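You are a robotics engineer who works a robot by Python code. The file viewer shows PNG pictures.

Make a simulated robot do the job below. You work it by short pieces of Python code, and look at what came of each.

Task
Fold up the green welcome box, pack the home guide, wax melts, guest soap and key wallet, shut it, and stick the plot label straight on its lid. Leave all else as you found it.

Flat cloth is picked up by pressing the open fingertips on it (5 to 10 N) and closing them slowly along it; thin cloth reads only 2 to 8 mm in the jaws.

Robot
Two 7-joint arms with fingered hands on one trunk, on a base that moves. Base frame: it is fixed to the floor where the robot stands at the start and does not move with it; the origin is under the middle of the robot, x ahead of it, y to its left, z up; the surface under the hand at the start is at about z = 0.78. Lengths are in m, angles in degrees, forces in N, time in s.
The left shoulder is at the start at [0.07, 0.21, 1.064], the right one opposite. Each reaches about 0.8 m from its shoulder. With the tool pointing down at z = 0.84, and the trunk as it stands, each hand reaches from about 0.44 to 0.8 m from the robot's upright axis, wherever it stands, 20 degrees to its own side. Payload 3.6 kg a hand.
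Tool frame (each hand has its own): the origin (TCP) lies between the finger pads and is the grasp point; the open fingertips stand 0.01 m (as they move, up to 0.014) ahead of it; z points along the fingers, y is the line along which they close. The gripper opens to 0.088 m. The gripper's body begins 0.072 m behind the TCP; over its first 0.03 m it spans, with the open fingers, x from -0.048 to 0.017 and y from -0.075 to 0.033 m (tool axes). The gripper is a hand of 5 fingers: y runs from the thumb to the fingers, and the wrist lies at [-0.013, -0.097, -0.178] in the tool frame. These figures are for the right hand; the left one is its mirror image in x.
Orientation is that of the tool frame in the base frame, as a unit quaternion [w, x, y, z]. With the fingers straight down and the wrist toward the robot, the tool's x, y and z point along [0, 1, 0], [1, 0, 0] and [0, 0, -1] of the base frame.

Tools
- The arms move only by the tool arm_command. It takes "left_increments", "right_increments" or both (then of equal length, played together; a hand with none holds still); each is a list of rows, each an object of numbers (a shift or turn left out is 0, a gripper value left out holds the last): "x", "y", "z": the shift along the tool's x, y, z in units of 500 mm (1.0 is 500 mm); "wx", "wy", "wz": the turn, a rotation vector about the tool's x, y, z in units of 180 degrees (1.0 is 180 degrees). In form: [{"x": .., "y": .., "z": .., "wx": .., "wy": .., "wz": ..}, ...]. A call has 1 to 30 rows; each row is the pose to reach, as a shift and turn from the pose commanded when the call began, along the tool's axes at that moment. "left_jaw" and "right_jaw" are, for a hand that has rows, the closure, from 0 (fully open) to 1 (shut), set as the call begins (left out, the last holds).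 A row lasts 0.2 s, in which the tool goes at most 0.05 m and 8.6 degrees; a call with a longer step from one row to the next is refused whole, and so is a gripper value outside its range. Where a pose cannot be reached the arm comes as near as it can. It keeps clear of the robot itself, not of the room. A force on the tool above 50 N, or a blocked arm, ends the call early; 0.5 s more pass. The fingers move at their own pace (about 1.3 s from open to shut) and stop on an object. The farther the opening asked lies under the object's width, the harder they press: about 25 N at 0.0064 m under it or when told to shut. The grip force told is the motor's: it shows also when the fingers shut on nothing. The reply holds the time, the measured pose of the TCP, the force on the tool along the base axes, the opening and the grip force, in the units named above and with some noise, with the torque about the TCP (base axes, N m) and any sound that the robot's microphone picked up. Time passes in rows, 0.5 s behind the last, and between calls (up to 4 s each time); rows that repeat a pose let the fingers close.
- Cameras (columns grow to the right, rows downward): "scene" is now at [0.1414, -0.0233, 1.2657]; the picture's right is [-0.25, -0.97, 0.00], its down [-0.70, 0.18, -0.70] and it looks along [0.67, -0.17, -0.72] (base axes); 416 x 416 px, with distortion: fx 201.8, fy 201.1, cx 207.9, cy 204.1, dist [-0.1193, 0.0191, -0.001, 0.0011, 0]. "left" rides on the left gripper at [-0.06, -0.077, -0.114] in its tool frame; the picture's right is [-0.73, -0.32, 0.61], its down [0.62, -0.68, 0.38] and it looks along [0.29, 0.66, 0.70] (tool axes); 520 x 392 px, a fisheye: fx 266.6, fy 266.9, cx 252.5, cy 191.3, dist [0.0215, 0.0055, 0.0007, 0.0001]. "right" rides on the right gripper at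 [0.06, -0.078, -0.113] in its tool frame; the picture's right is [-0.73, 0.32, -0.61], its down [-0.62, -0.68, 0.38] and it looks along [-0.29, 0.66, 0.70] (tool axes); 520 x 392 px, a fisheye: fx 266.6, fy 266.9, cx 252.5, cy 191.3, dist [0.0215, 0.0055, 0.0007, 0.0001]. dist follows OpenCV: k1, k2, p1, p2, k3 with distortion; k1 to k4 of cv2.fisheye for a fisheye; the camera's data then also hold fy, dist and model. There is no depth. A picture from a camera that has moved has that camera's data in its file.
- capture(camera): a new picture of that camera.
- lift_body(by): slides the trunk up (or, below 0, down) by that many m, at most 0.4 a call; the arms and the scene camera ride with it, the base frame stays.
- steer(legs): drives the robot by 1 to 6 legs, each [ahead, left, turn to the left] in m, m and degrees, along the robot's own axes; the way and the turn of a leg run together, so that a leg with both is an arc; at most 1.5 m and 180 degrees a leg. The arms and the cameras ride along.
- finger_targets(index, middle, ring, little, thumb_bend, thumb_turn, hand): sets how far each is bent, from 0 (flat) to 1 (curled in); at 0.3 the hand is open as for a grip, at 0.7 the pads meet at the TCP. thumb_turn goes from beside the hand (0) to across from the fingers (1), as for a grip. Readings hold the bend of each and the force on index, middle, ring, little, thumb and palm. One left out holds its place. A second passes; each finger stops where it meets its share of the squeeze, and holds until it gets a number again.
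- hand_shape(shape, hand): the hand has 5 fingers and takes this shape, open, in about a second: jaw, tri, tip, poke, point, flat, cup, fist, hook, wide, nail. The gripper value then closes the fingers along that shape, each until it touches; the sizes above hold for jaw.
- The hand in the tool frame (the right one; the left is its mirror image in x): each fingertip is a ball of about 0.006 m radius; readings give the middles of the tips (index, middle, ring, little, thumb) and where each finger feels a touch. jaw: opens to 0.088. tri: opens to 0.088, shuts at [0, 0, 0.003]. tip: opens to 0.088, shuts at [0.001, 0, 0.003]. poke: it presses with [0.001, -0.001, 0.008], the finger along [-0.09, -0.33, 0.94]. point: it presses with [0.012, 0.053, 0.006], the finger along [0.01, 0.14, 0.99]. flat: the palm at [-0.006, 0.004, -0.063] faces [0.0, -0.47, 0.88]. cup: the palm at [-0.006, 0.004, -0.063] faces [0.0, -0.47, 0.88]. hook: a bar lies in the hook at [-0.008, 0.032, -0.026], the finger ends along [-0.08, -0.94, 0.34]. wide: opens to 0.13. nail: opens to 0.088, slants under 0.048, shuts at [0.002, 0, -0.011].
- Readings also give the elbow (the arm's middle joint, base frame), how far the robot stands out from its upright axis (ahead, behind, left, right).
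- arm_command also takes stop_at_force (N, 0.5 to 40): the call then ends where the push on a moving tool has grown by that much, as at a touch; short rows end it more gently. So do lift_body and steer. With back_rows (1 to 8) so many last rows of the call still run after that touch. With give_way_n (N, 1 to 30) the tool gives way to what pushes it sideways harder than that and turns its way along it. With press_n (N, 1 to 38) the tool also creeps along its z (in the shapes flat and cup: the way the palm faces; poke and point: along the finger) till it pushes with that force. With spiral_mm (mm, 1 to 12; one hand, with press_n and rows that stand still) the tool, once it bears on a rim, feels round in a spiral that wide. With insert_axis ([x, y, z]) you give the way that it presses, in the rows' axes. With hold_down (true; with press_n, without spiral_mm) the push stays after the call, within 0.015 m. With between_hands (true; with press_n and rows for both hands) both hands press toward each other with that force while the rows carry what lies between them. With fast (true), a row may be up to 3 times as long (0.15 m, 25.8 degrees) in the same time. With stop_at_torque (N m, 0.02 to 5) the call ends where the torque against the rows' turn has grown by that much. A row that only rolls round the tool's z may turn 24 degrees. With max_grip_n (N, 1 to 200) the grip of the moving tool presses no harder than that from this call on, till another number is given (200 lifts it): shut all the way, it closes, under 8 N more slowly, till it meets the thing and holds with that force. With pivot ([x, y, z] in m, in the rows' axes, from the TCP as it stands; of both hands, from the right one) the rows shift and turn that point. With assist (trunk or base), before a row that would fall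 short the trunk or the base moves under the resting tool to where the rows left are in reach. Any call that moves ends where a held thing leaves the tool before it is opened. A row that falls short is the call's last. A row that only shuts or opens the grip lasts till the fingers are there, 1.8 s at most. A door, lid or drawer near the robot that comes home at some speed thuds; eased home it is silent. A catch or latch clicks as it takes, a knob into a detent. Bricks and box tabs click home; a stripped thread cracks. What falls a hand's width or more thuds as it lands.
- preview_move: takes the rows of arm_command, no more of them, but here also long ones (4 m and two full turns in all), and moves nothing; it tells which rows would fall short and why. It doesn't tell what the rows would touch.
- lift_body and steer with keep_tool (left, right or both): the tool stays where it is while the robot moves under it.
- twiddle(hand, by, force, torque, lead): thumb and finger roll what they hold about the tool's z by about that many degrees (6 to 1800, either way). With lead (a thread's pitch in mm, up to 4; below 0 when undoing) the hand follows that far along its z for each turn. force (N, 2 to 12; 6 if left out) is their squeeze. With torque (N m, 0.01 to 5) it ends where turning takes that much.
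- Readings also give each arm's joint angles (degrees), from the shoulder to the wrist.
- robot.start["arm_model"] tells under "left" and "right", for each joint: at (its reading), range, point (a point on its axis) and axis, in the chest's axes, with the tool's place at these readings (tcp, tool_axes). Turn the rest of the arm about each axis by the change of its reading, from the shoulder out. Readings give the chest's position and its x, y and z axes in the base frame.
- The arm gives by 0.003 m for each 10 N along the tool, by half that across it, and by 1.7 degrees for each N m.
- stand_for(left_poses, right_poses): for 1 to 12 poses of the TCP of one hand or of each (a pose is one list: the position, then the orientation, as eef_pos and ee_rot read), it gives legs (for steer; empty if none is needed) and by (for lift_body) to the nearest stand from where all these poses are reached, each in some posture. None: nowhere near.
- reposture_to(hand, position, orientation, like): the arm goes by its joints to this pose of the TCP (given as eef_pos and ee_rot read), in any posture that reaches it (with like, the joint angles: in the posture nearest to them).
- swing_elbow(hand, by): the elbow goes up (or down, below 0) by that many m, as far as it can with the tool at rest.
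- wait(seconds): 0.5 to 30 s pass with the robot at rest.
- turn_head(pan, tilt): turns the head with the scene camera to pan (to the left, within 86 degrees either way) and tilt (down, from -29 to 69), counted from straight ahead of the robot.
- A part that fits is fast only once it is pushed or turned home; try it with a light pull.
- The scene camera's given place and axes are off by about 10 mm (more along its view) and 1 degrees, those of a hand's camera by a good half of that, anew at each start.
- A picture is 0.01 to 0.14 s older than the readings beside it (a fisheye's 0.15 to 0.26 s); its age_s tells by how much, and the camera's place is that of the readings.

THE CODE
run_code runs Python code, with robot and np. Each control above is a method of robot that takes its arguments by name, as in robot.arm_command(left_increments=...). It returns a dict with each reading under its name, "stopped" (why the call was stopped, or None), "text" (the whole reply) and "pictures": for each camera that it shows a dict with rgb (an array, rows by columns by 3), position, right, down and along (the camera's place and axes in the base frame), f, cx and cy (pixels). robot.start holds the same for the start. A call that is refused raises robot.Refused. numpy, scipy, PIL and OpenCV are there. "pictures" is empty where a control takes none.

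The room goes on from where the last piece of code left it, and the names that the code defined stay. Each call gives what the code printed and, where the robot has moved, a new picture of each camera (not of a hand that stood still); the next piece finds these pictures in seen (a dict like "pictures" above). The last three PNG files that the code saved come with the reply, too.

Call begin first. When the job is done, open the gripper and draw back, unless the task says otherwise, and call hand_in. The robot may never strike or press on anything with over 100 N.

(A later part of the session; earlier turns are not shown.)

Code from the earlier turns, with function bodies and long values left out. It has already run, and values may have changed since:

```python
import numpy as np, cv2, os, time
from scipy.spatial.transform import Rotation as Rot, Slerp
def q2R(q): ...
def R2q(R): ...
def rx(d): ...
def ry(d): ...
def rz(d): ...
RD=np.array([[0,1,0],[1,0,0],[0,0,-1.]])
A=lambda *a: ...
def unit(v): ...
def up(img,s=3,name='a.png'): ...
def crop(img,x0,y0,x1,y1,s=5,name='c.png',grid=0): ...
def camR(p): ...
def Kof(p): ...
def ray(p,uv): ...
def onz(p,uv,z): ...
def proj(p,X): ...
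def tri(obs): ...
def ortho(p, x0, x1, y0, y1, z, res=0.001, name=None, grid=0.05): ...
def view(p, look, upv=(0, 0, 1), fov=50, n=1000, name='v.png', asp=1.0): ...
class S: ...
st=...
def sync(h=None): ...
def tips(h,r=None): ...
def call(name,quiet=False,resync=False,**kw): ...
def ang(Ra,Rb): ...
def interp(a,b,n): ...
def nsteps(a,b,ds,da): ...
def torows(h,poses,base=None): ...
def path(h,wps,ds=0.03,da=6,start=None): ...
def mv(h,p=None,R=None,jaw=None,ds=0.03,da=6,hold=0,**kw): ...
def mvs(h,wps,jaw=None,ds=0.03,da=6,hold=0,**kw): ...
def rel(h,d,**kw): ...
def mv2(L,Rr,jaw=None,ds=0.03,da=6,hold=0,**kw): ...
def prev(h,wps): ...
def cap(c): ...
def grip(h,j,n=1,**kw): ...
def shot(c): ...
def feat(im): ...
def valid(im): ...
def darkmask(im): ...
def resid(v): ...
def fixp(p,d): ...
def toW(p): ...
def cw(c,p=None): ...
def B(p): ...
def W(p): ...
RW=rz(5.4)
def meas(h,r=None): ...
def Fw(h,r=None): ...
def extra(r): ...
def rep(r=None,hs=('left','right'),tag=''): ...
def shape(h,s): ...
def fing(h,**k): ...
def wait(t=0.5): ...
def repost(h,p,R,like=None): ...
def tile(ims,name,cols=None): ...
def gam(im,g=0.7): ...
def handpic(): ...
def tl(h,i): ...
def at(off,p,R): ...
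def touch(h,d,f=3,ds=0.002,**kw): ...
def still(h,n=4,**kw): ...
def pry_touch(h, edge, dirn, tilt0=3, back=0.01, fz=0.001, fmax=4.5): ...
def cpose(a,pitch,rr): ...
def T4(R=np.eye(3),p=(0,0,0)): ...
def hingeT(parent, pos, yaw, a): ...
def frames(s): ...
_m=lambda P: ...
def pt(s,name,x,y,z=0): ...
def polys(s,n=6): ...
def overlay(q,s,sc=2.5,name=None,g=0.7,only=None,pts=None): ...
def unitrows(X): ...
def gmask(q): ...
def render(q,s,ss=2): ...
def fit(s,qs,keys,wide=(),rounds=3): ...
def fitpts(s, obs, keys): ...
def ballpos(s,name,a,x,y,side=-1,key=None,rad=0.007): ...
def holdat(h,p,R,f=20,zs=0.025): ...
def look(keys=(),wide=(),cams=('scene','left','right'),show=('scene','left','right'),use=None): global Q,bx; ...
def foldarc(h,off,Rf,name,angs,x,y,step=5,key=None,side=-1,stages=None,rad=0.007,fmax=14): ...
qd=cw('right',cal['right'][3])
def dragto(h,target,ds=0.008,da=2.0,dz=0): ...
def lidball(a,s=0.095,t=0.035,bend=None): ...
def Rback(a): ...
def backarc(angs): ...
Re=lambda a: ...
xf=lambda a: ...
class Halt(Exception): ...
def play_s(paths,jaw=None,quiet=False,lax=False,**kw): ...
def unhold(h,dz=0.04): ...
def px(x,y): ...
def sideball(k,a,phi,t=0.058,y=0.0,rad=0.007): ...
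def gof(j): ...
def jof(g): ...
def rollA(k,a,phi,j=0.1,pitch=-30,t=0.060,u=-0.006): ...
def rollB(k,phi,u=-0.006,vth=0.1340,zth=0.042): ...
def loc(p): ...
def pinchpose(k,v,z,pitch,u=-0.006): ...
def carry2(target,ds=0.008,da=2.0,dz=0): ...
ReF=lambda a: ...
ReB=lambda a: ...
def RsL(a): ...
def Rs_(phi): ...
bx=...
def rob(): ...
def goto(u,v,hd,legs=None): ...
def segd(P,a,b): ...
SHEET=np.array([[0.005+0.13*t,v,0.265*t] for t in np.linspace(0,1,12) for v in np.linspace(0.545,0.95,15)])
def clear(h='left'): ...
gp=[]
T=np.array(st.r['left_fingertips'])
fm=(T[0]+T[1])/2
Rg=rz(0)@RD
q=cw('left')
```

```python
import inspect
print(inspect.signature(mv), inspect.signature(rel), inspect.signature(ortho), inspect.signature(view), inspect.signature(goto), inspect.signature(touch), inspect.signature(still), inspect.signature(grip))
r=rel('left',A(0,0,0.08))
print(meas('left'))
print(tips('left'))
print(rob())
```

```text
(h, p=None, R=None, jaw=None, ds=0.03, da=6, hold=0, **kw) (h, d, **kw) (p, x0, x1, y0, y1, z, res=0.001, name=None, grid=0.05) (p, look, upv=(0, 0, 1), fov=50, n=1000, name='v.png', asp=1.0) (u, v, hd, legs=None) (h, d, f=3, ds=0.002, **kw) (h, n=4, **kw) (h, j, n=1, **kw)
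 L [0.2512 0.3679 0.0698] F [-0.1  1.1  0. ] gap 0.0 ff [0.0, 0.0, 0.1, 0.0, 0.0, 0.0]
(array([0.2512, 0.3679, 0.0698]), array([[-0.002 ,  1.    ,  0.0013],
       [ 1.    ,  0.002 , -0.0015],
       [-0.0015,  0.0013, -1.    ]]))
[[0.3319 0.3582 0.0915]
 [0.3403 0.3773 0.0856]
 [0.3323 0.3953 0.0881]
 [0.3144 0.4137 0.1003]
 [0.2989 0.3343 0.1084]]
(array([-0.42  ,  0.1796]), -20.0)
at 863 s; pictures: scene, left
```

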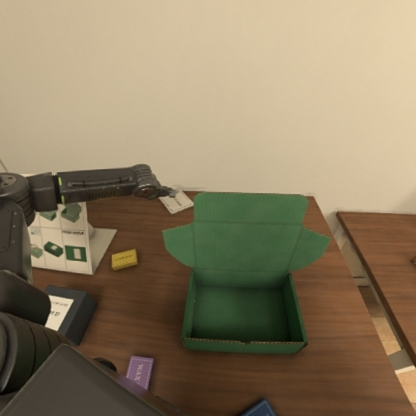

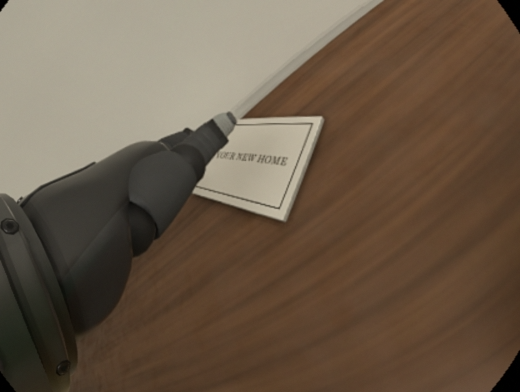

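```python
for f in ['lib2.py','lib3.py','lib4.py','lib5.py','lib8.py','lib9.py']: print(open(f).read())
q=cw('left'); ortho(q,0.15,0.52,0.2,0.55,0.005,0.0004,'g1.png')
```

```text
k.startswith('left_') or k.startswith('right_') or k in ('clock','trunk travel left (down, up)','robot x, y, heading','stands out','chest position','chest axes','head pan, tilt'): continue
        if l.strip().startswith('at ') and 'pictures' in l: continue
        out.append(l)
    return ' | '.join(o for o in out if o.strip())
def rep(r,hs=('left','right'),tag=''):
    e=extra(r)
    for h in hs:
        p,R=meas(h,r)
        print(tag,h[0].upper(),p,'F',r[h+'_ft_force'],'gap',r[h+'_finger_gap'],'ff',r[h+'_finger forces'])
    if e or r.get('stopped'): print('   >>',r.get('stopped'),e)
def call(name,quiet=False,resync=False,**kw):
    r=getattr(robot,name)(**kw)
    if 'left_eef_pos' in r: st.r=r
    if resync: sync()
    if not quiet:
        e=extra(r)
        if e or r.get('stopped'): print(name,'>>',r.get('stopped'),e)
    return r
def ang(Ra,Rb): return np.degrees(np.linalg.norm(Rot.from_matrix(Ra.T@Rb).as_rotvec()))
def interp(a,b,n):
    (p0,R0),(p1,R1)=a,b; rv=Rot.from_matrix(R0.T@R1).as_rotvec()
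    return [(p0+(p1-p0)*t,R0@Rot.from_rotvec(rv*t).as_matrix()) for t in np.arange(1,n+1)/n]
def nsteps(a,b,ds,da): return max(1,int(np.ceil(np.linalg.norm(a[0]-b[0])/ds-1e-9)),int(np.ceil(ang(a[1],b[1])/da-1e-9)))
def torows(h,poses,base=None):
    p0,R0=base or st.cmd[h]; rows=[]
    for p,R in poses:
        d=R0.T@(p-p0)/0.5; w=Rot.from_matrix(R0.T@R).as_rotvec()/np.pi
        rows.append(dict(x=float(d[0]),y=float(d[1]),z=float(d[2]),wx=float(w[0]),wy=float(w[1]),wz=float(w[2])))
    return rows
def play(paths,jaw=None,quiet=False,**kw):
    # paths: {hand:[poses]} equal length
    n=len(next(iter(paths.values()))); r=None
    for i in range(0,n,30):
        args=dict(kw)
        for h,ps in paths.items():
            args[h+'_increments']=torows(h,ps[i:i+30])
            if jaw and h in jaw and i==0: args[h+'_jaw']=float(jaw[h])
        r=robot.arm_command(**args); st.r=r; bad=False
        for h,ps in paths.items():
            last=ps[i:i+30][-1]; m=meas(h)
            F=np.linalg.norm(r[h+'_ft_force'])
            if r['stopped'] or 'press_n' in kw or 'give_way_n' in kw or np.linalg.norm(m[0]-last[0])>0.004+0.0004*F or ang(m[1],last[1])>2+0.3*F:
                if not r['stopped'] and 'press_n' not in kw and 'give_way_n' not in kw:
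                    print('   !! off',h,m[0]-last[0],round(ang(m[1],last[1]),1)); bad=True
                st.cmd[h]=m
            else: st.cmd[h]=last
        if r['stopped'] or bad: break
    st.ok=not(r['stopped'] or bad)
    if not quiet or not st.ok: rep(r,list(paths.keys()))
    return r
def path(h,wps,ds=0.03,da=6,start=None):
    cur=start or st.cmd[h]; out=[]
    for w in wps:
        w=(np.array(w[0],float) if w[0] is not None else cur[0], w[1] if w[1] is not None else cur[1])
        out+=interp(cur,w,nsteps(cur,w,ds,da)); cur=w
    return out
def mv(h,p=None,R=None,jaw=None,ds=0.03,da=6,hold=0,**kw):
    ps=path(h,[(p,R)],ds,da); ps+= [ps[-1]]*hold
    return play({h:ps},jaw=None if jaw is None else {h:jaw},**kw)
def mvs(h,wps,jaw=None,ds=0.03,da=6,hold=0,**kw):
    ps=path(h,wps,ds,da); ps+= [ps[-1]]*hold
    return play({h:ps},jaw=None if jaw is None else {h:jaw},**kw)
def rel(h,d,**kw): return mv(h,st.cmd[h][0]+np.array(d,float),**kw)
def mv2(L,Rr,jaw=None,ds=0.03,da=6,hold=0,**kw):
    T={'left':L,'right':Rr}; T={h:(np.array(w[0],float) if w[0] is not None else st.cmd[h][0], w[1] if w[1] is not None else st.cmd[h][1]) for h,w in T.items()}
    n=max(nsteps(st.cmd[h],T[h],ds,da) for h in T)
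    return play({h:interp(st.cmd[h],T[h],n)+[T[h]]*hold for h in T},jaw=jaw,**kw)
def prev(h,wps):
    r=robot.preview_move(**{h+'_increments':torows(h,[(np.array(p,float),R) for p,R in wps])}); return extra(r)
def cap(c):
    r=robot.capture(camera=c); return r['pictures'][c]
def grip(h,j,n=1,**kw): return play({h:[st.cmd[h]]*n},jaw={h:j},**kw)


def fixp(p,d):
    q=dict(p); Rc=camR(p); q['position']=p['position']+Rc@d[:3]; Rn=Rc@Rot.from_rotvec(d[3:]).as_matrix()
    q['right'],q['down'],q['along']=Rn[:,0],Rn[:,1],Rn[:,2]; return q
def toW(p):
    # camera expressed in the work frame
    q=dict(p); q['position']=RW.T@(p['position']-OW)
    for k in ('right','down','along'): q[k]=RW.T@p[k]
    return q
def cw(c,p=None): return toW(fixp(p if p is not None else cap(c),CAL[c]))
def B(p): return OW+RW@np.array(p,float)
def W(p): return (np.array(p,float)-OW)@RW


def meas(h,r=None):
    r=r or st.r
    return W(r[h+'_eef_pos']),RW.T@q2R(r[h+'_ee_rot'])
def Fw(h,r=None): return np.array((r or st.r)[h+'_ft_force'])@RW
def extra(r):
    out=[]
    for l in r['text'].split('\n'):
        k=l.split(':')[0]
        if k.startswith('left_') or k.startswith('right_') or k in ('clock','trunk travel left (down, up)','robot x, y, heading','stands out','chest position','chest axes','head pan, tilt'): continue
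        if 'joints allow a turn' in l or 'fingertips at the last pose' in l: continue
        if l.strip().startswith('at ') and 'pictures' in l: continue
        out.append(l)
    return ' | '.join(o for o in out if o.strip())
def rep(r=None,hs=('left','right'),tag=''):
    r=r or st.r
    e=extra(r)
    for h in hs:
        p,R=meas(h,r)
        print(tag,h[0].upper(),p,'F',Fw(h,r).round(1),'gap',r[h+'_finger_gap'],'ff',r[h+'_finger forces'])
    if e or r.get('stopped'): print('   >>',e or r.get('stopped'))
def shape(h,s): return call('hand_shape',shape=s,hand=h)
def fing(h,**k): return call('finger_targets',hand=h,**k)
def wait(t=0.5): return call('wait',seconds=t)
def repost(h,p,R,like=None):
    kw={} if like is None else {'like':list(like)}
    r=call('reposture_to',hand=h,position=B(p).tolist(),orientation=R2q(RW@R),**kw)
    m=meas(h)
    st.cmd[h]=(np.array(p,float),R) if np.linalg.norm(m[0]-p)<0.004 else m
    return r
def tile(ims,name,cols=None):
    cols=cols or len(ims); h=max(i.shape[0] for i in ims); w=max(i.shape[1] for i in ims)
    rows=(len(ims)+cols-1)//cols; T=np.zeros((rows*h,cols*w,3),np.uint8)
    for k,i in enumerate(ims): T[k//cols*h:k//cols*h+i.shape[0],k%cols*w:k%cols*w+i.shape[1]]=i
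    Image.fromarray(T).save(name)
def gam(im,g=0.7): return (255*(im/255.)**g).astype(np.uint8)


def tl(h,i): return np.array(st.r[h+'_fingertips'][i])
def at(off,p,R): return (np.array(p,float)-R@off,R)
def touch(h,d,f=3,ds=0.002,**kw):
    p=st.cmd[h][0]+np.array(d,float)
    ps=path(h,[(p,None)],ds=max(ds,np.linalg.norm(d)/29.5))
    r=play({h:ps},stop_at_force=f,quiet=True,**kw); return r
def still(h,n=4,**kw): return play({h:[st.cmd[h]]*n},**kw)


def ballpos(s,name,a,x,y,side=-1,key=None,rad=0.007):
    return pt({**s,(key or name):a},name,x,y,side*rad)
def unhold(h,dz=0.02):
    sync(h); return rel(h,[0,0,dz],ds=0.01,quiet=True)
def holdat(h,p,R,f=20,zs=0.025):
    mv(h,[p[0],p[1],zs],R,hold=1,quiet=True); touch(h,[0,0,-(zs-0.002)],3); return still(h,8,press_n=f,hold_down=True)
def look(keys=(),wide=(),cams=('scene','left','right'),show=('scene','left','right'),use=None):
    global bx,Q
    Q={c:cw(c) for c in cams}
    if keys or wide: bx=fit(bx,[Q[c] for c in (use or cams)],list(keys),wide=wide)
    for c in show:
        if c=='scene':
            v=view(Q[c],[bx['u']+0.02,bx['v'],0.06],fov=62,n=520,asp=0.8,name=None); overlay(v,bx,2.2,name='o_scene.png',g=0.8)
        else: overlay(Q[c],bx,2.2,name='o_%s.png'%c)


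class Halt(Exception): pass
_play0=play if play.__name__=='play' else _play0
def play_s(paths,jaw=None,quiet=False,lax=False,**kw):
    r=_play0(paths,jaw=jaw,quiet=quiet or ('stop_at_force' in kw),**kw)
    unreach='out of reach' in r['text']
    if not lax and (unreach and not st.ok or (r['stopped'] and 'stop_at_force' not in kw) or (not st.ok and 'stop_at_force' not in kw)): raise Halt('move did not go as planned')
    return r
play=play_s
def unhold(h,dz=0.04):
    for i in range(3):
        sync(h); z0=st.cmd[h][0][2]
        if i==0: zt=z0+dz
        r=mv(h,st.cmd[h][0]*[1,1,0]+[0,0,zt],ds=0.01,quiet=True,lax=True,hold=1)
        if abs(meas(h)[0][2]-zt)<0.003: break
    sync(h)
at 863 s; pictures: g1.png
```

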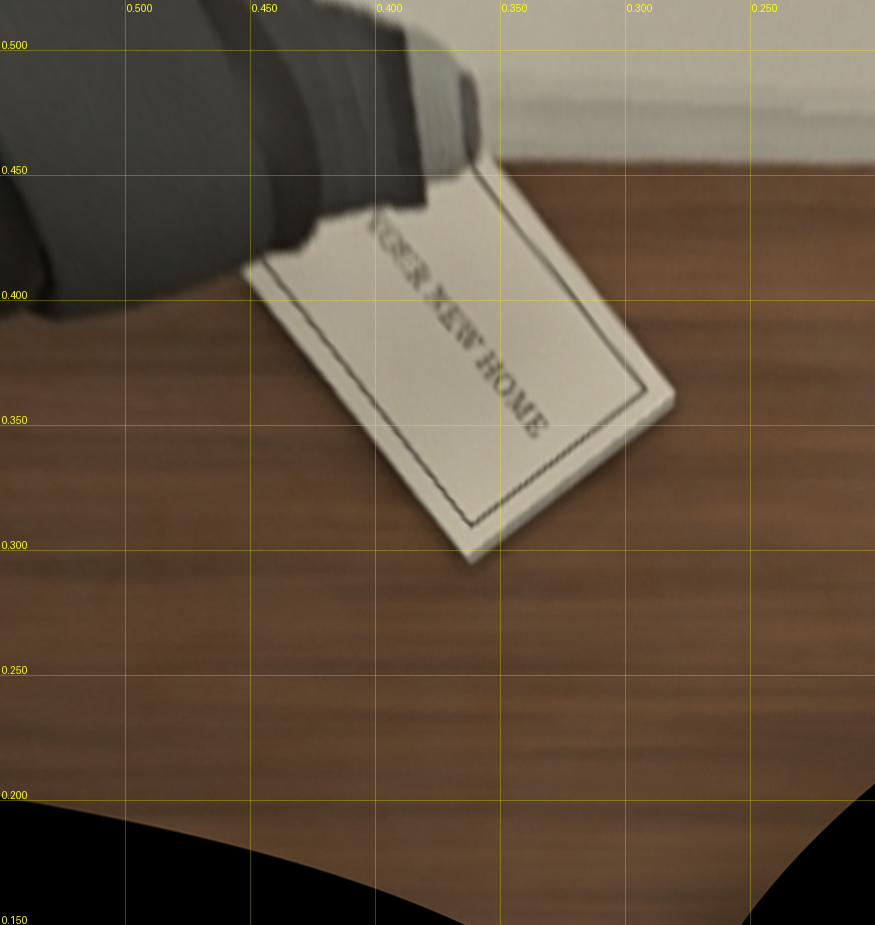

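```python
clear('left'); print(st.r['left_joint angles'] if 'left_joint angles' in st.r else [k for k in st.r if k.startswith('left')])
print({k:st.r[k] for k in ('chest position','stands out','trunk travel left (down, up)')}, W(st.r['chest position']))
Rg=rz(-52)@RD
for c in [(0.385,0.369),(0.365,0.353)]:
    p=A(*c,0.004)
    print(prev('left',[(A(0.28,0.36,0.08),Rg),(p+[0,0,0.05],Rg),(p,Rg)]))
    r=robot.stand_for(left_poses=[B(p).tolist()+R2q(RW@Rg),B(p+[0,0,0.06]).tolist()+R2q(RW@Rg)]); print(r['text'])
for j in robot.start['arm_model']['left']['joints'] if 'joints' in robot.start['arm_model']['left'] else robot.start['arm_model']['left'].items(): print(j)
```

```text
elbow [-0.0625  0.5636  0.3313] wrist [0.154  0.381  0.2476] fore-sheet 0.114 fore-box 0.160 cam-box 0.156
[99.0, 68.6, -114.9, 96.5, 57.0, -51.3, 63.7]
{'chest position': [0.2128, -0.2424, 1.1016], 'stands out': [0.657, 0.267, 0.555, 0.585], 'trunk travel left (down, up)': [-0.638, 0.302]} [-0.4171  0.1775  0.3213]
left hand would fall short: row 2, 3 (row 2: the arm is stretched; short by 0.032 m and 0.0 degrees; no clear posture reaches the last pose from here; it does with the base 0.1 m ahead and 0.0 to the left; with assist the robot looks for a place from which the rows are in reach)
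legs: [[0.075, 0.0, 0.0]]
by: -0.1
left hand would fall short: row 2, 3 (row 2: the arm is stretched; short by 0.009 m and 0.0 degrees; no clear posture reaches the last pose from here; it does with the base 0.1 m ahead and 0.0 to the left; it does with the tool turned by [21.0, -22.0, 0.0] degrees about the base axes; with assist the robot looks for a place from which the rows are in reach)
legs: [[0.075, 0.0, 0.0]]
by: -0.1
('at', [103.95, 48.91, -93.42, 122.27, 65.74, -80.92, 75.78])
('range', [[-66.0, 170.0], [-23.0, 147.0], [-147.0, 147.0], [2.0, 144.0], [-164.0, 164.0], [-81.0, 81.0], [-172.0, 172.0]])
('point', [[0.0675, 0.1429, 0.0002], [0.0675, 0.2109, 0.0002], [0.1262, 0.2802, 0.0149], [0.2847, 0.423, 0.0528], [0.3389, 0.3421, 0.0606], [0.3961, 0.1526, 0.0648], [0.4294, 0.1526, 0.021]])
('axis', [[0.0, -1.0, 0.0005], [-0.2434, 0.0005, 0.9699], [-0.6375, -0.7538, -0.1595], [0.1993, 0.0387, -0.9792], [-0.2889, 0.9571, -0.0209], [-0.7718, -0.2458, -0.5864], [-0.6049, -0.0003, 0.7963]])
('slides', [False, False, False, False, False, False, False])
('tcp', [0.4937, 0.1401, -0.1127])
('tool_axes', [[-0.0003, 1.0, 0.0002], [1.0, 0.0003, 0.0039], [0.0039, 0.0002, -1.0]])
at 863 s; pictures: scene
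```

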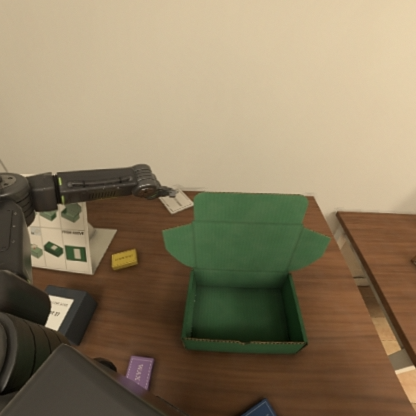

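```python
mv('left',A(0.29,0.36,0.08),Rg); shape('left','wide'); clear('left')
c,h0=rob(); d=rz(-h0)[:2,:2]@(A(-0.402,0.21)-c)
r=call('steer',legs=[[float(d[0]),float(d[1]),0.0],[0,0,-15.0]],keep_tool='left',resync=True); print(rob()); rep(); clear('left')
print(tips('left'))
p=A(0.385,0.369,0.004)
print(prev('left',[(p+[0,0,0.05],Rg),(p,Rg)]))
```

```text
L [0.2892 0.3601 0.0813] F [ 0.7 -0.4  0.5] gap 0.0 ff [0.0, 0.0, 0.0, 0.0, 0.1, 0.0]
elbow [-0.0341  0.5351  0.3121] wrist [0.2406 0.444  0.2596] fore-sheet 0.065 fore-box 0.225 cam-box 0.196
(array([-0.4004,  0.2081]), -35.1)
 L [0.2888 0.3588 0.0795] F [-0.1 -0.9  0. ] gap 0.1294 ff [0.0, 0.1, 0.0, 0.0, 0.0, 0.0]
 R [-0.2762 -0.248   0.2244] F [-0.3 -0.2 -0.6] gap 0.0343 ff [0.0, 0.1, 0.1, 0.0, 0.1, 0.0]
elbow [-0.0151  0.5718  0.3146] wrist [0.241  0.4435 0.2578] fore-sheet 0.048 fore-box 0.243 cam-box 0.196
[[0.3277 0.3002 0.0918]
 [0.3399 0.3082 0.0901]
 [0.351  0.3167 0.0943]
 [0.3594 0.3304 0.11  ]
 [0.2463 0.4152 0.0933]]
every row is in reach
at 871 s; pictures: scene, right, left
```

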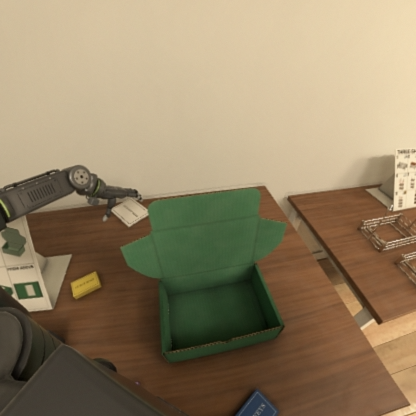

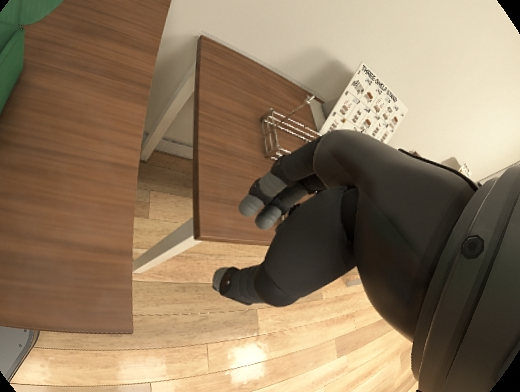

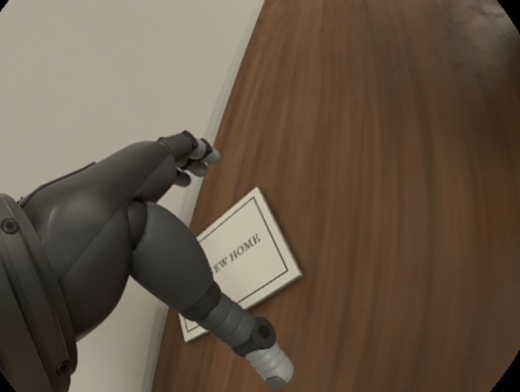

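```python
qa=q
r=call('swing_elbow',hand='left',by=0.08); clear('left'); print(st.r['left_joint angles'] if 'left_joint angles' in st.r else None)
qb=cw('left'); ortho(qb,0.25,0.50,0.24,0.50,0.006,0.0003,'g2.png',grid=0.02); ortho(qa,0.25,0.50,0.24,0.50,0.006,0.0003,'g1.png',grid=0.02)
```

```text
swing_elbow >> None left hand out of reach, approached as far as the arm can: row 1
elbow [-0.0151  0.5718  0.3146] wrist [0.2413 0.4439 0.2578] fore-sheet 0.048 fore-box 0.243 cam-box 0.197
[87.4, 88.4, -98.6, 85.3, 108.5, -45.1, -29.2]
at 872 s; pictures: scene, g2.png, g1.png
```

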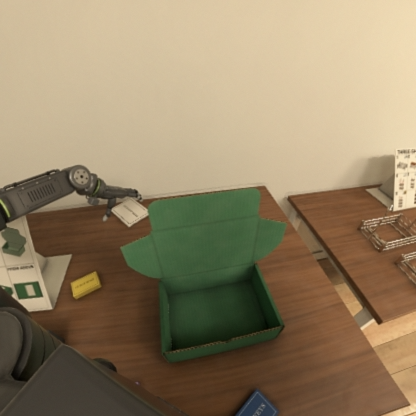

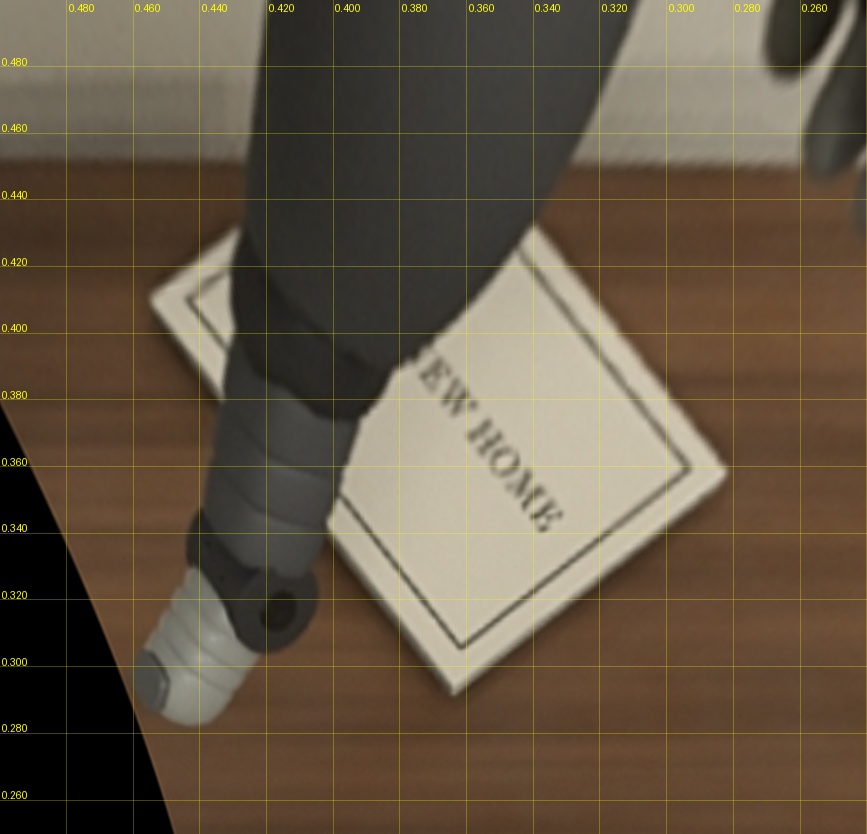

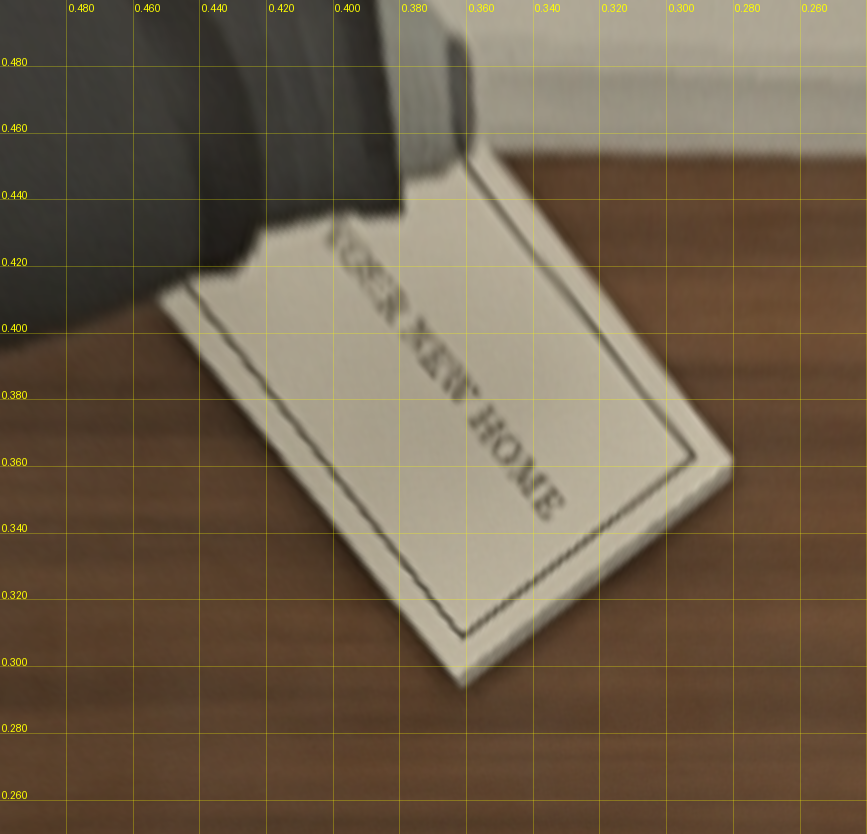

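```python
gc=A(0.382,0.368,0); gy=38.3; Rg=rz(gy-90)@RD; el=rz(gy)[:,0]
pg=gc-0.012*el
mv('left',A(0.33,0.355,0.08),Rg,quiet=True); clear('left')
mv('left',pg+[0,0,0.06],Rg); clear('left')
for j in (0.0,0.08,0.14,0.2,0.25):
    grip('left',j,3,quiet=True); print(j,st.r['left_finger_gap'],np.array(st.r['left_fingertips']).round(4).tolist())
grip('left',0.0,3,quiet=True)
```

```text
elbow [0.0095 0.5393 0.3113] wrist [0.2798 0.4391 0.259 ] fore-sheet 0.055 fore-box 0.240 cam-box 0.230
 L [0.3733 0.3607 0.0623] F [0.9 0.8 0.7] gap 0.1294 ff [0.0, 0.0, 0.0, 0.1, 0.0, 0.1]
elbow [0.0406 0.497  0.301 ] wrist [0.324  0.4463 0.2398] fore-sheet 0.066 fore-box 0.220 cam-box 0.275
0.0 0.1294 [[-0.0051, 0.0701, -0.0126], [0.0094, 0.0712, -0.0109], [0.0234, 0.0713, -0.0152], [0.0383, 0.0655, -0.031], [0.0007, -0.0707, -0.0135]]
0.08 0.1202 [[-0.0047, 0.0649, -0.0078], [0.009, 0.0656, -0.0072], [0.0224, 0.066, -0.01], [0.0368, 0.0608, -0.0268], [0.0001, -0.0646, -0.0085]]
0.14 0.1104 [[-0.0053, 0.0621, -0.0054], [0.0087, 0.0623, -0.0041], [0.0226, 0.0622, -0.0064], [0.0363, 0.0582, -0.0239], [-0.0008, -0.0616, -0.0062]]
0.2 0.1026 [[-0.0047, 0.0568, -0.0023], [0.0089, 0.0578, -0.002], [0.0233, 0.0594, -0.005], [0.0364, 0.0542, -0.0202], [-0.0004, -0.0584, -0.0035]]
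0.25 0.0989 [[-0.0051, 0.0539, -0.0015], [0.0089, 0.0548, 0.0005], [0.0226, 0.0552, -0.0028], [0.0358, 0.0514, -0.0178], [-0.0009, -0.0554, -0.0009]]
at 881 s; pictures: scene, left
```

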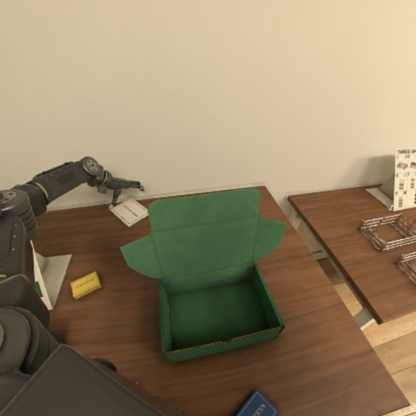

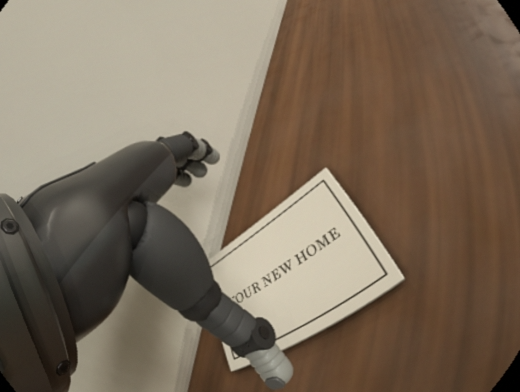

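```python
qc=cw('left'); ortho(qc,0.25,0.50,0.24,0.50,0.007,0.0003,'g3.png',grid=0.02); print(qb['position'],qc['position'])
up(gam(qc['rgb']),2.2,'a.png')
```

```text
[0.1895 0.3812 0.1969] [0.2725 0.3814 0.1781]
at 881 s; pictures: g3.png, a.png
```

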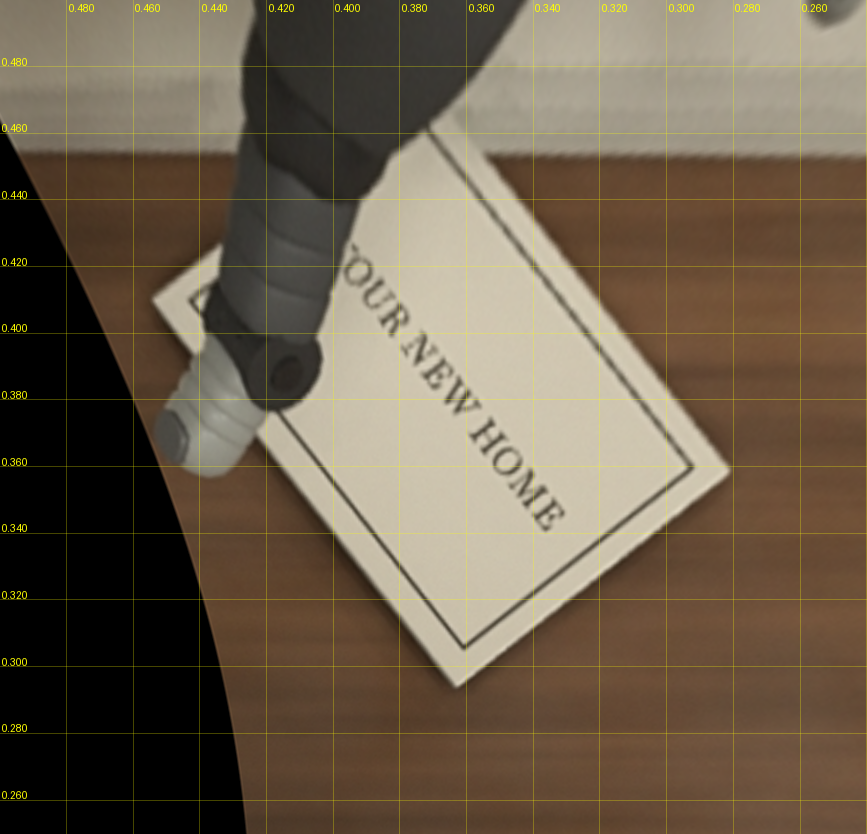

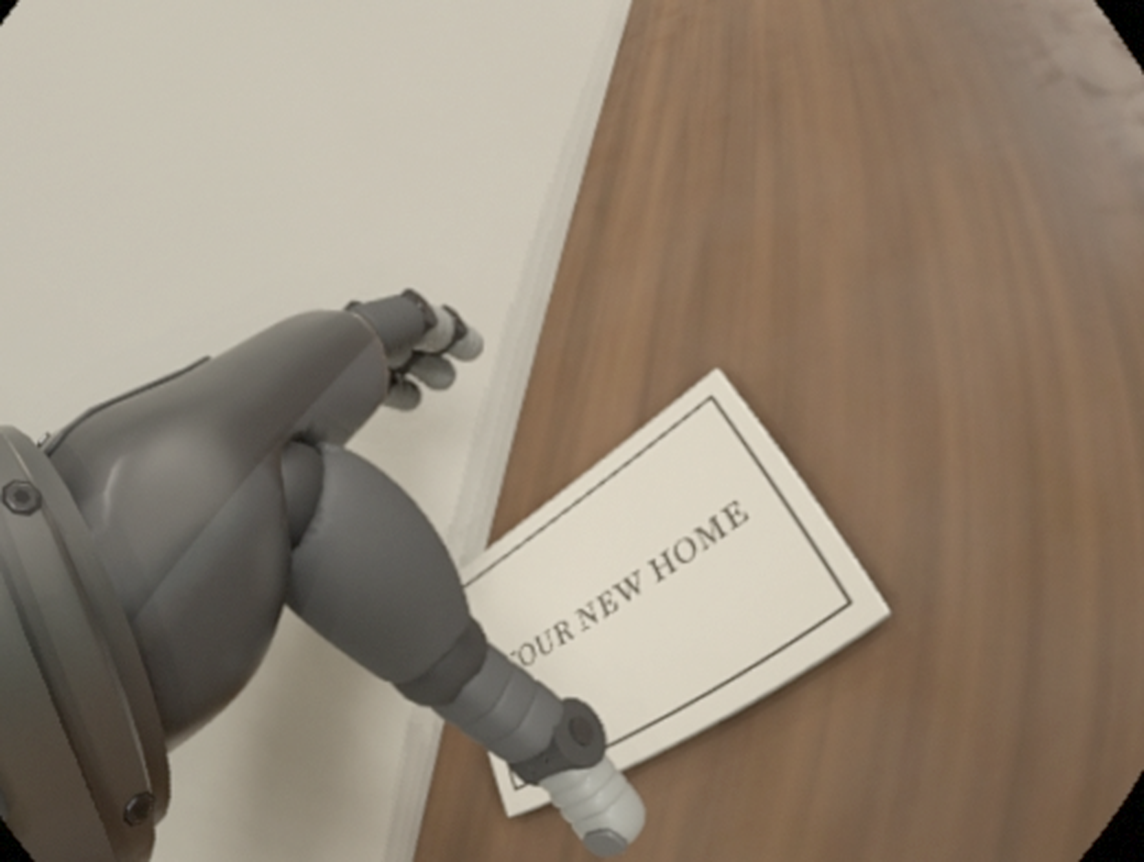

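```python
gc=A(0.3845,0.3675,0); Rg=rz(gy-90)@RD@rx(-0.7); pg=gc-0.012*el
grip('left',0.09,3,quiet=True,max_grip_n=12)
mv('left',pg+[0,0,0.015],Rg,ds=0.015,hold=2); clear('left'); print(tips('left'))
r=touch('left',[0,0,-0.02],2.5); rep(r,['left']); print(tips('left')); clear('left')
```

```text
L [0.3747 0.3585 0.0151] F [0.6 0.1 0.1] gap 0.1174 ff [0.0, 0.1, 0.1, 0.0, 0.1, 0.0]
elbow [0.045  0.4863 0.28  ] wrist [0.3238 0.4444 0.192 ] fore-sheet 0.072 fore-box 0.204 cam-box 0.279
[[0.4101 0.3048 0.0227]
 [0.4219 0.312  0.022 ]
 [0.4325 0.3211 0.0247]
 [0.4402 0.3334 0.0412]
 [0.3344 0.4095 0.0212]]
 L [ 0.3755  0.3602 -0.0009] F [0.1 0.7 0.5] gap 0.1205 ff [0.0, 0.7, 0.0, 0.2, 0.1, 0.1]
   >> stopped in row 10 (left hand): the force on the tool changed by as much as was asked; the commanded pose now lies on the row's line, as far along as the tool got
 L [ 0.3755  0.3602 -0.0009] F [0.1 0.7 0.5] gap 0.1205 ff [0.0, 0.7, 0.0, 0.2, 0.1, 0.1]
   >> stopped in row 10 (left hand): the force on the tool changed by as much as was asked; the commanded pose now lies on the row's line, as far along as the tool got
[[0.4109 0.3065 0.0068]
 [0.4227 0.3137 0.006 ]
 [0.4333 0.3229 0.0088]
 [0.4409 0.3351 0.0253]
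 [0.334  0.4121 0.0072]]
elbow [0.0459 0.4784 0.2674] wrist [0.3242 0.446  0.1759] fore-sheet 0.075 fore-box 0.194 cam-box 0.282
at 887 s; pictures: scene, left
```

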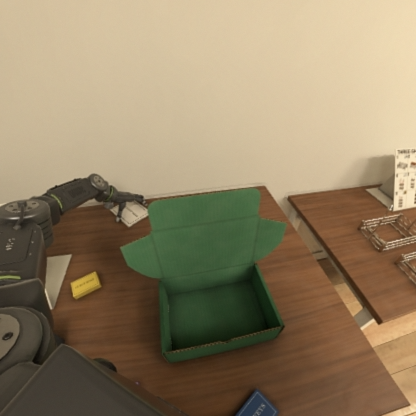

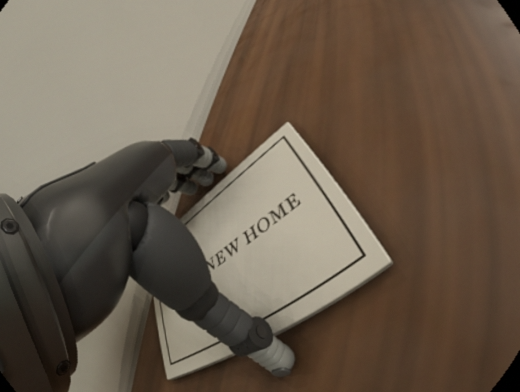

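```python
mv('left',pg+[0,0,0.0022],Rg,jaw=0.16,hold=3); print(tips('left'))
grip('left',0.4,5,max_grip_n=10); print(tips('left')); print(st.r.get('left_touches'), [k for k in st.r if 'touch' in k])
```

```text
L [0.3749 0.3606 0.002 ] F [-0.1  0.3 -0.3] gap 0.108 ff [0.1, 0.0, 0.0, 0.0, 0.3, 0.0]
   >> stopped in row 4 (left hand): the held thing left the tool; the commanded pose is now the measured one
Traceback (most recent call last):
  File "code103", line 1, in <module>
    mv('left',pg+[0,0,0.0022],Rg,jaw=0.16,hold=3); print(tips('left'))
    ~~^^^^^^^^^^^^^^^^^^^^^^^^^^^^^^^^^^^^^^^^^^^
Halt: move did not go as planned
at 888 s; pictures: scene, left
```

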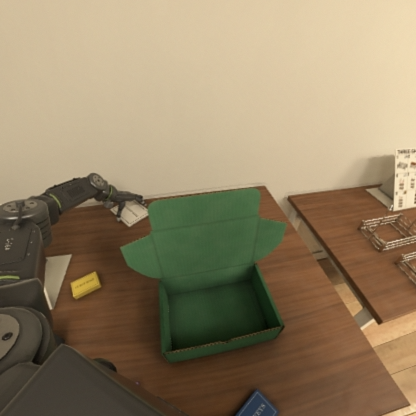

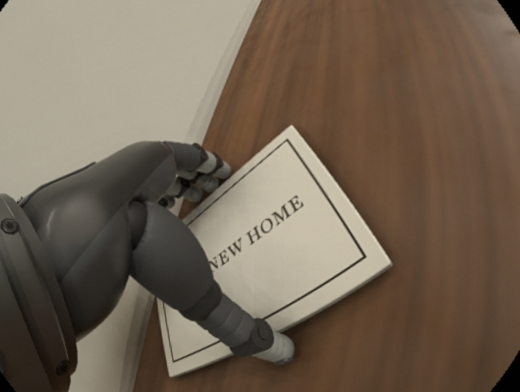

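```python
print(tips('left'))
mv('left',pg+[0,0,0.0018],Rg,jaw=0.4,hold=5,max_grip_n=10,lax=True); print(tips('left')); print({k:st.r[k] for k in st.r if k.startswith('left') and ('touch' in k or 'grip' in k)})
```

```text
[[0.4076 0.3105 0.0067]
 [0.4197 0.3183 0.0065]
 [0.4308 0.3274 0.0094]
 [0.4393 0.3386 0.0258]
 [0.3372 0.4085 0.0061]]
 L [0.3762 0.3589 0.0049] F [-0.3  0.9  4.5] gap 0.0995 ff [6.0, 3.3, 1.5, 0.0, 10.3, 0.1]
[[0.4074 0.3124 0.007 ]
 [0.4184 0.3201 0.0056]
 [0.4285 0.3292 0.0086]
 [0.4343 0.3449 0.0222]
 [0.3408 0.4037 0.0068]]
{'left_grip_force': 10.6, 'left_touch': [[-0.0042, 0.0531, 0.0001], [0.0088, 0.0554, 0.0015], [0.0236, 0.0517, -0.0005], None, [0.0006, -0.0536, -0.0024]]}
at 890 s; pictures: scene, left
```

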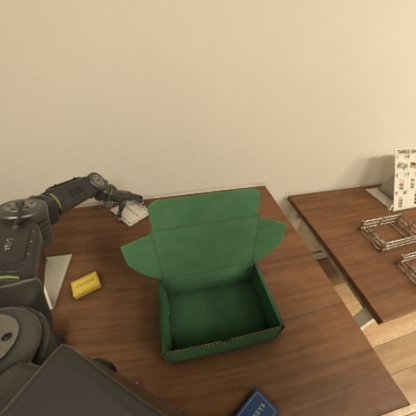

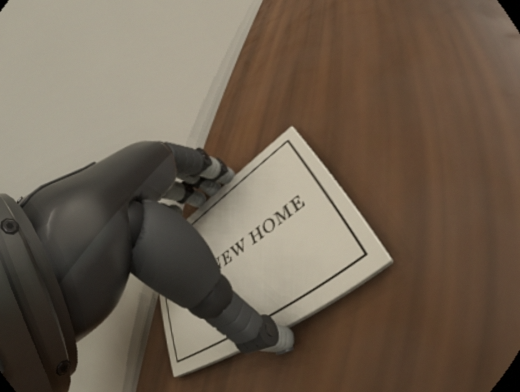

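```python
sync('left')
mv('left',pg+[0,0,0.02],Rg,ds=0.003,hold=3,lax=True); print(tips('left')); print(st.r['left_touch'])
qd=cw('left'); ortho(qd,0.25,0.50,0.24,0.50,0.006+0.016,0.0003,'g3.png',grid=0.02)
```

```text
L [0.3752 0.3607 0.016 ] F [-0.4 -0.1 -0.6] gap 0.0802 ff [0.0, 0.0, 0.1, 0.1, 0.0, 0.0]
   >> stopped in row 9 (left hand): the held thing left the tool; the commanded pose is now the measured one
[[0.3976 0.3237 0.0133]
 [0.4109 0.331  0.0139]
 [0.4224 0.339  0.0163]
 [0.4297 0.3477 0.0303]
 [0.3466 0.3962 0.0126]]
Traceback (most recent call last):
  File "code105", line 2, in <module>
    mv('left',pg+[0,0,0.02],Rg,ds=0.003,hold=3,lax=True); print(tips('left')); print(st.r['left_touch'])
                                                                                     ~~~~^^^^^^^^^^^^^^
KeyError: 'left_touch'
at 892 s; pictures: scene, left
```

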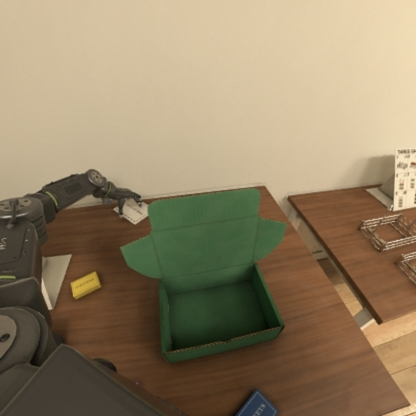

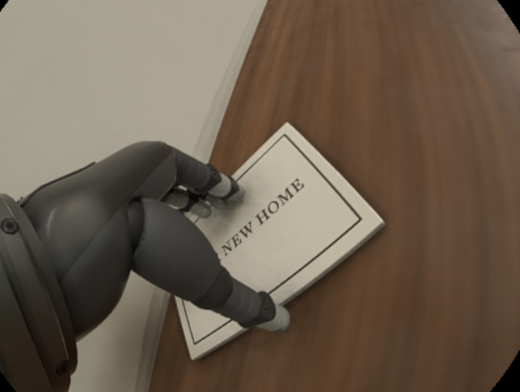

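```python
sync('left')
mv('left',pg+[0,0,0.045],Rg,ds=0.01,quiet=True); grip('left',0.09,4)
print({k:st.r[k] for k in st.r if k.startswith('left') and 'bend' in k})
qd=cw('left'); ortho(qd,0.25,0.50,0.24,0.50,0.006,0.0003,'g3.png',grid=0.02)
print([k for k in st.r if k.startswith('left')])
```

```text
L [0.3743 0.3585 0.0444] F [ 0.   0.3 -0.7] gap 0.1187 ff [0.0, 0.0, 0.0, 0.0, 0.1, 0.0]
{'left_bend': [0.18, 0.2, 0.17, 0.08, 0.0, 1.0]}
['left_eef_pos', 'left_ee_rot', 'left_ft_force', 'left_mean force', 'left_wrist_torque', 'left_finger_gap', 'left_grip_force', 'left_shape', 'left_bend', 'left_finger forces', 'left_fingertips', 'left_joint angles', 'left_elbow', "left joints allow a turn about the tool's z of"]
at 895 s; pictures: scene, left, g3.png
```

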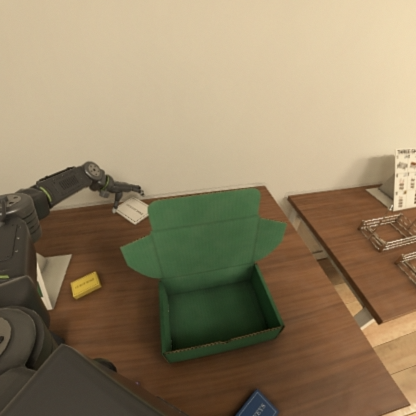

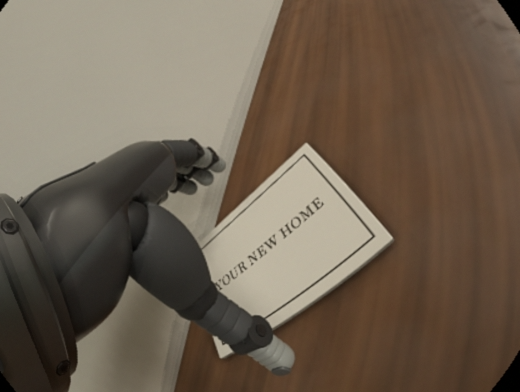

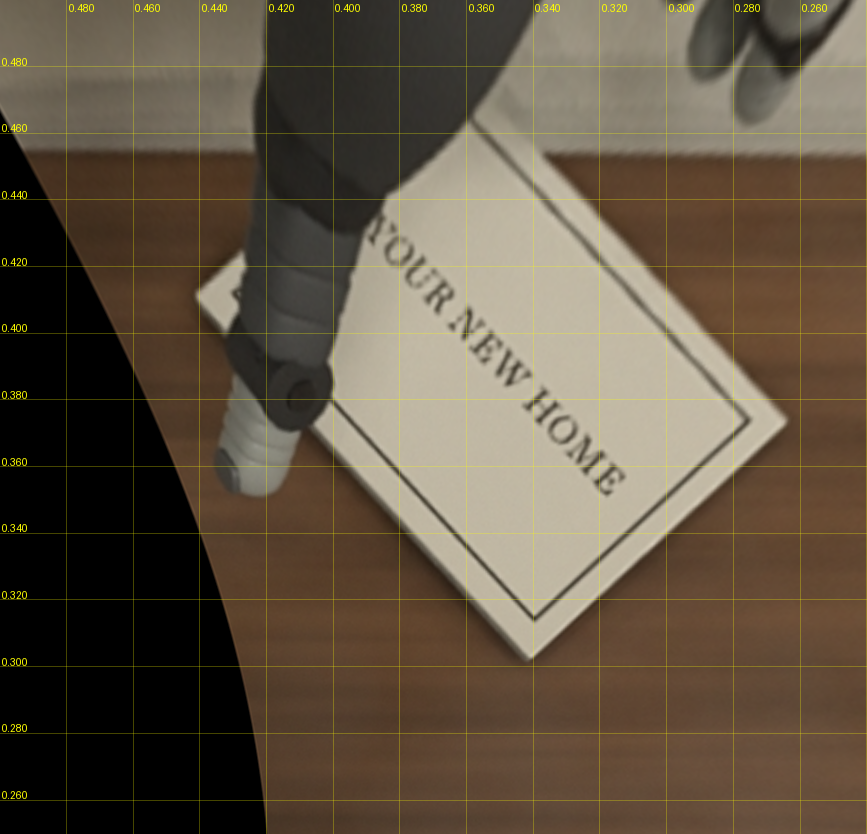

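```python
def ft(h='left'): return np.array(st.r[h+'_fingertips'])
def avgtips(h,n=4):
    T=[]
    for i in range(n): wait(0.5); T.append(ft(h))
    return np.mean(T,0)
fing('left',ring=0.0,little=0.0)
for a,b in [(0.18,0.0),(0.25,0.12),(0.30,0.06)]:
    fing('left',index=a,middle=a,thumb_bend=b); wait(1); T=avgtips('left',2); print(a,b,st.r['left_bend'],T.round(4).tolist())
```

```text
0.18 0.0 [0.17, 0.18, 0.04, 0.0, 0.07, 1.0] [[-0.0065, 0.064, -0.0048], [0.0091, 0.0663, -0.0001], [0.0275, 0.0791, -0.0176], [0.0446, 0.0651, -0.031], [0.017, -0.0608, -0.0058]]
0.25 0.12 [0.26, 0.25, 0.04, 0.0, 0.12, 1.0] [[-0.0056, 0.0537, -0.0003], [0.0091, 0.0567, 0.0023], [0.0275, 0.0791, -0.0176], [0.0451, 0.064, -0.0305], [0.0166, -0.0594, -0.005]]
0.3 0.06 [0.31, 0.3, 0.04, 0.0, 0.1, 1.0] [[-0.0055, 0.0489, 0.0031], [0.0091, 0.0509, 0.0038], [0.0275, 0.0791, -0.0176], [0.0455, 0.0645, -0.031], [0.0172, -0.06, -0.0061]]
at 906 s; pictures: scene, left
```

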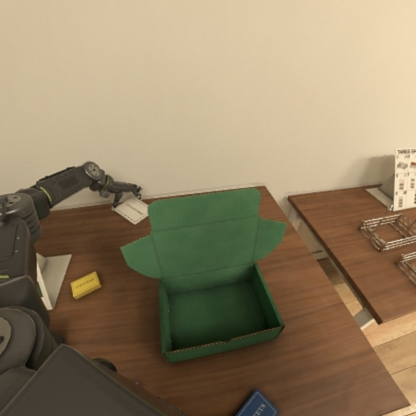

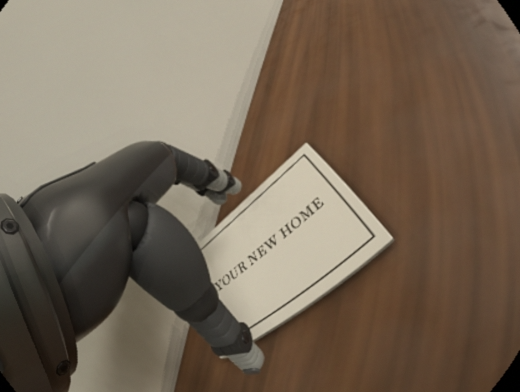

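```python
T=avgtips('left',4); print(T)
th=T[4]; fm=(T[0]+T[1])/2; yy=unit(fm-th); xx=T[1]-T[0]; xx=unit(xx-yy*(xx@yy)); zz=np.cross(xx,yy); Rp=np.stack([xx,yy,zz],1); op=(th+fm)/2
print(np.linalg.norm(fm-th),Rot.from_matrix(Rp).as_rotvec()*57.3)
gc=A(0.392,0.3525,0); gy=42.7; el=rz(gy)[:,0]; es=rz(gy-90)[:,0]
Rg=rz(gy-90)@RD@rx(0.3)@Rp.T
fing('left',index=0.2,middle=0.2); wait(0.5)
c=gc-0.008*el-0.006*es
mv('left',*at(op,c+[0,0,0.02],Rg),ds=0.015,hold=2); print(tips('left')); clear('left')
```

```text
[[-0.0055  0.0489  0.0031]
 [ 0.0091  0.0509  0.0038]
 [ 0.0275  0.0791 -0.0176]
 [ 0.0452  0.0637 -0.0303]
 [ 0.0172 -0.06   -0.0061]]
0.11138389695104046 [ 5.0995 -2.3764  7.854 ]
 L [0.3795 0.3396 0.0189] F [-0.   0.6 -0.8] gap 0.1087 ff [0.1, 0.1, 0.0, 0.1, 0.0, 0.0]
[[0.421  0.2955 0.0269]
 [0.4341 0.3057 0.0241]
 [0.4561 0.3109 0.0441]
 [0.4536 0.3342 0.0552]
 [0.343  0.3919 0.0212]]
elbow [0.0351 0.5073 0.2894] wrist [0.2977 0.4161 0.1884] fore-sheet 0.068 fore-box 0.213 cam-box 0.263
at 911 s; pictures: scene, left
```

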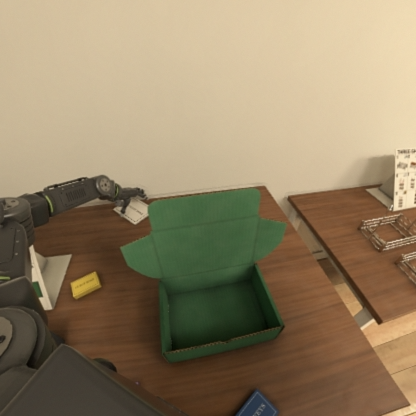

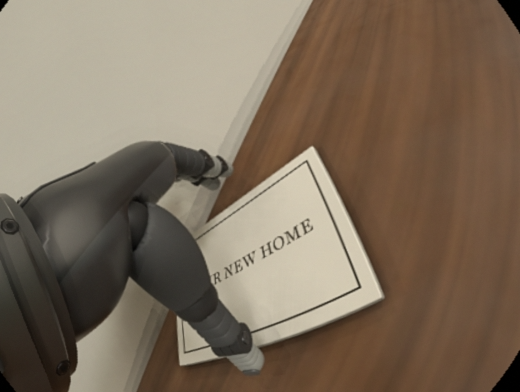

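```python
still('left',1,max_grip_n=4,quiet=True)
r=touch('left',[0,0,-0.02],2.0); print(tips('left'))
fing('left',index=0.34,middle=0.34); wait(1); rep(hs=['left']); print(st.r['left_bend']); print(tips('left')); print(st.r.get('left_touch'))
```

```text
L [0.3777 0.3396 0.0029] F [0.4 0.9 0.5] gap 0.1059 ff [0.0, 0.0, 0.1, 0.1, 1.3, 0.1]
   >> stopped in row 10 (left hand): the force on the tool changed by as much as was asked; the commanded pose now lies on the row's line, as far along as the tool got
[[0.4197 0.2976 0.0091]
 [0.4326 0.3062 0.0078]
 [0.4535 0.3118 0.0276]
 [0.4552 0.334  0.0431]
 [0.3419 0.3909 0.0041]]
 L [0.3777 0.3396 0.0031] F [-0.1  0.1  2.5] gap 0.1 ff [1.4, 1.8, 0.0, 0.1, 3.5, 0.0]
[0.28, 0.26, 0.05, 0.0, 0.12, 1.0]
[[0.4151 0.3014 0.0068]
 [0.4275 0.3113 0.0053]
 [0.4534 0.3117 0.0281]
 [0.4551 0.3339 0.0436]
 [0.3448 0.3925 0.0049]]
[[-0.0053, 0.0494, 0.0028], [0.0087, 0.0521, 0.0052], None, None, [0.0173, -0.0543, -0.0056]]
at 917 s; pictures: scene, left
```

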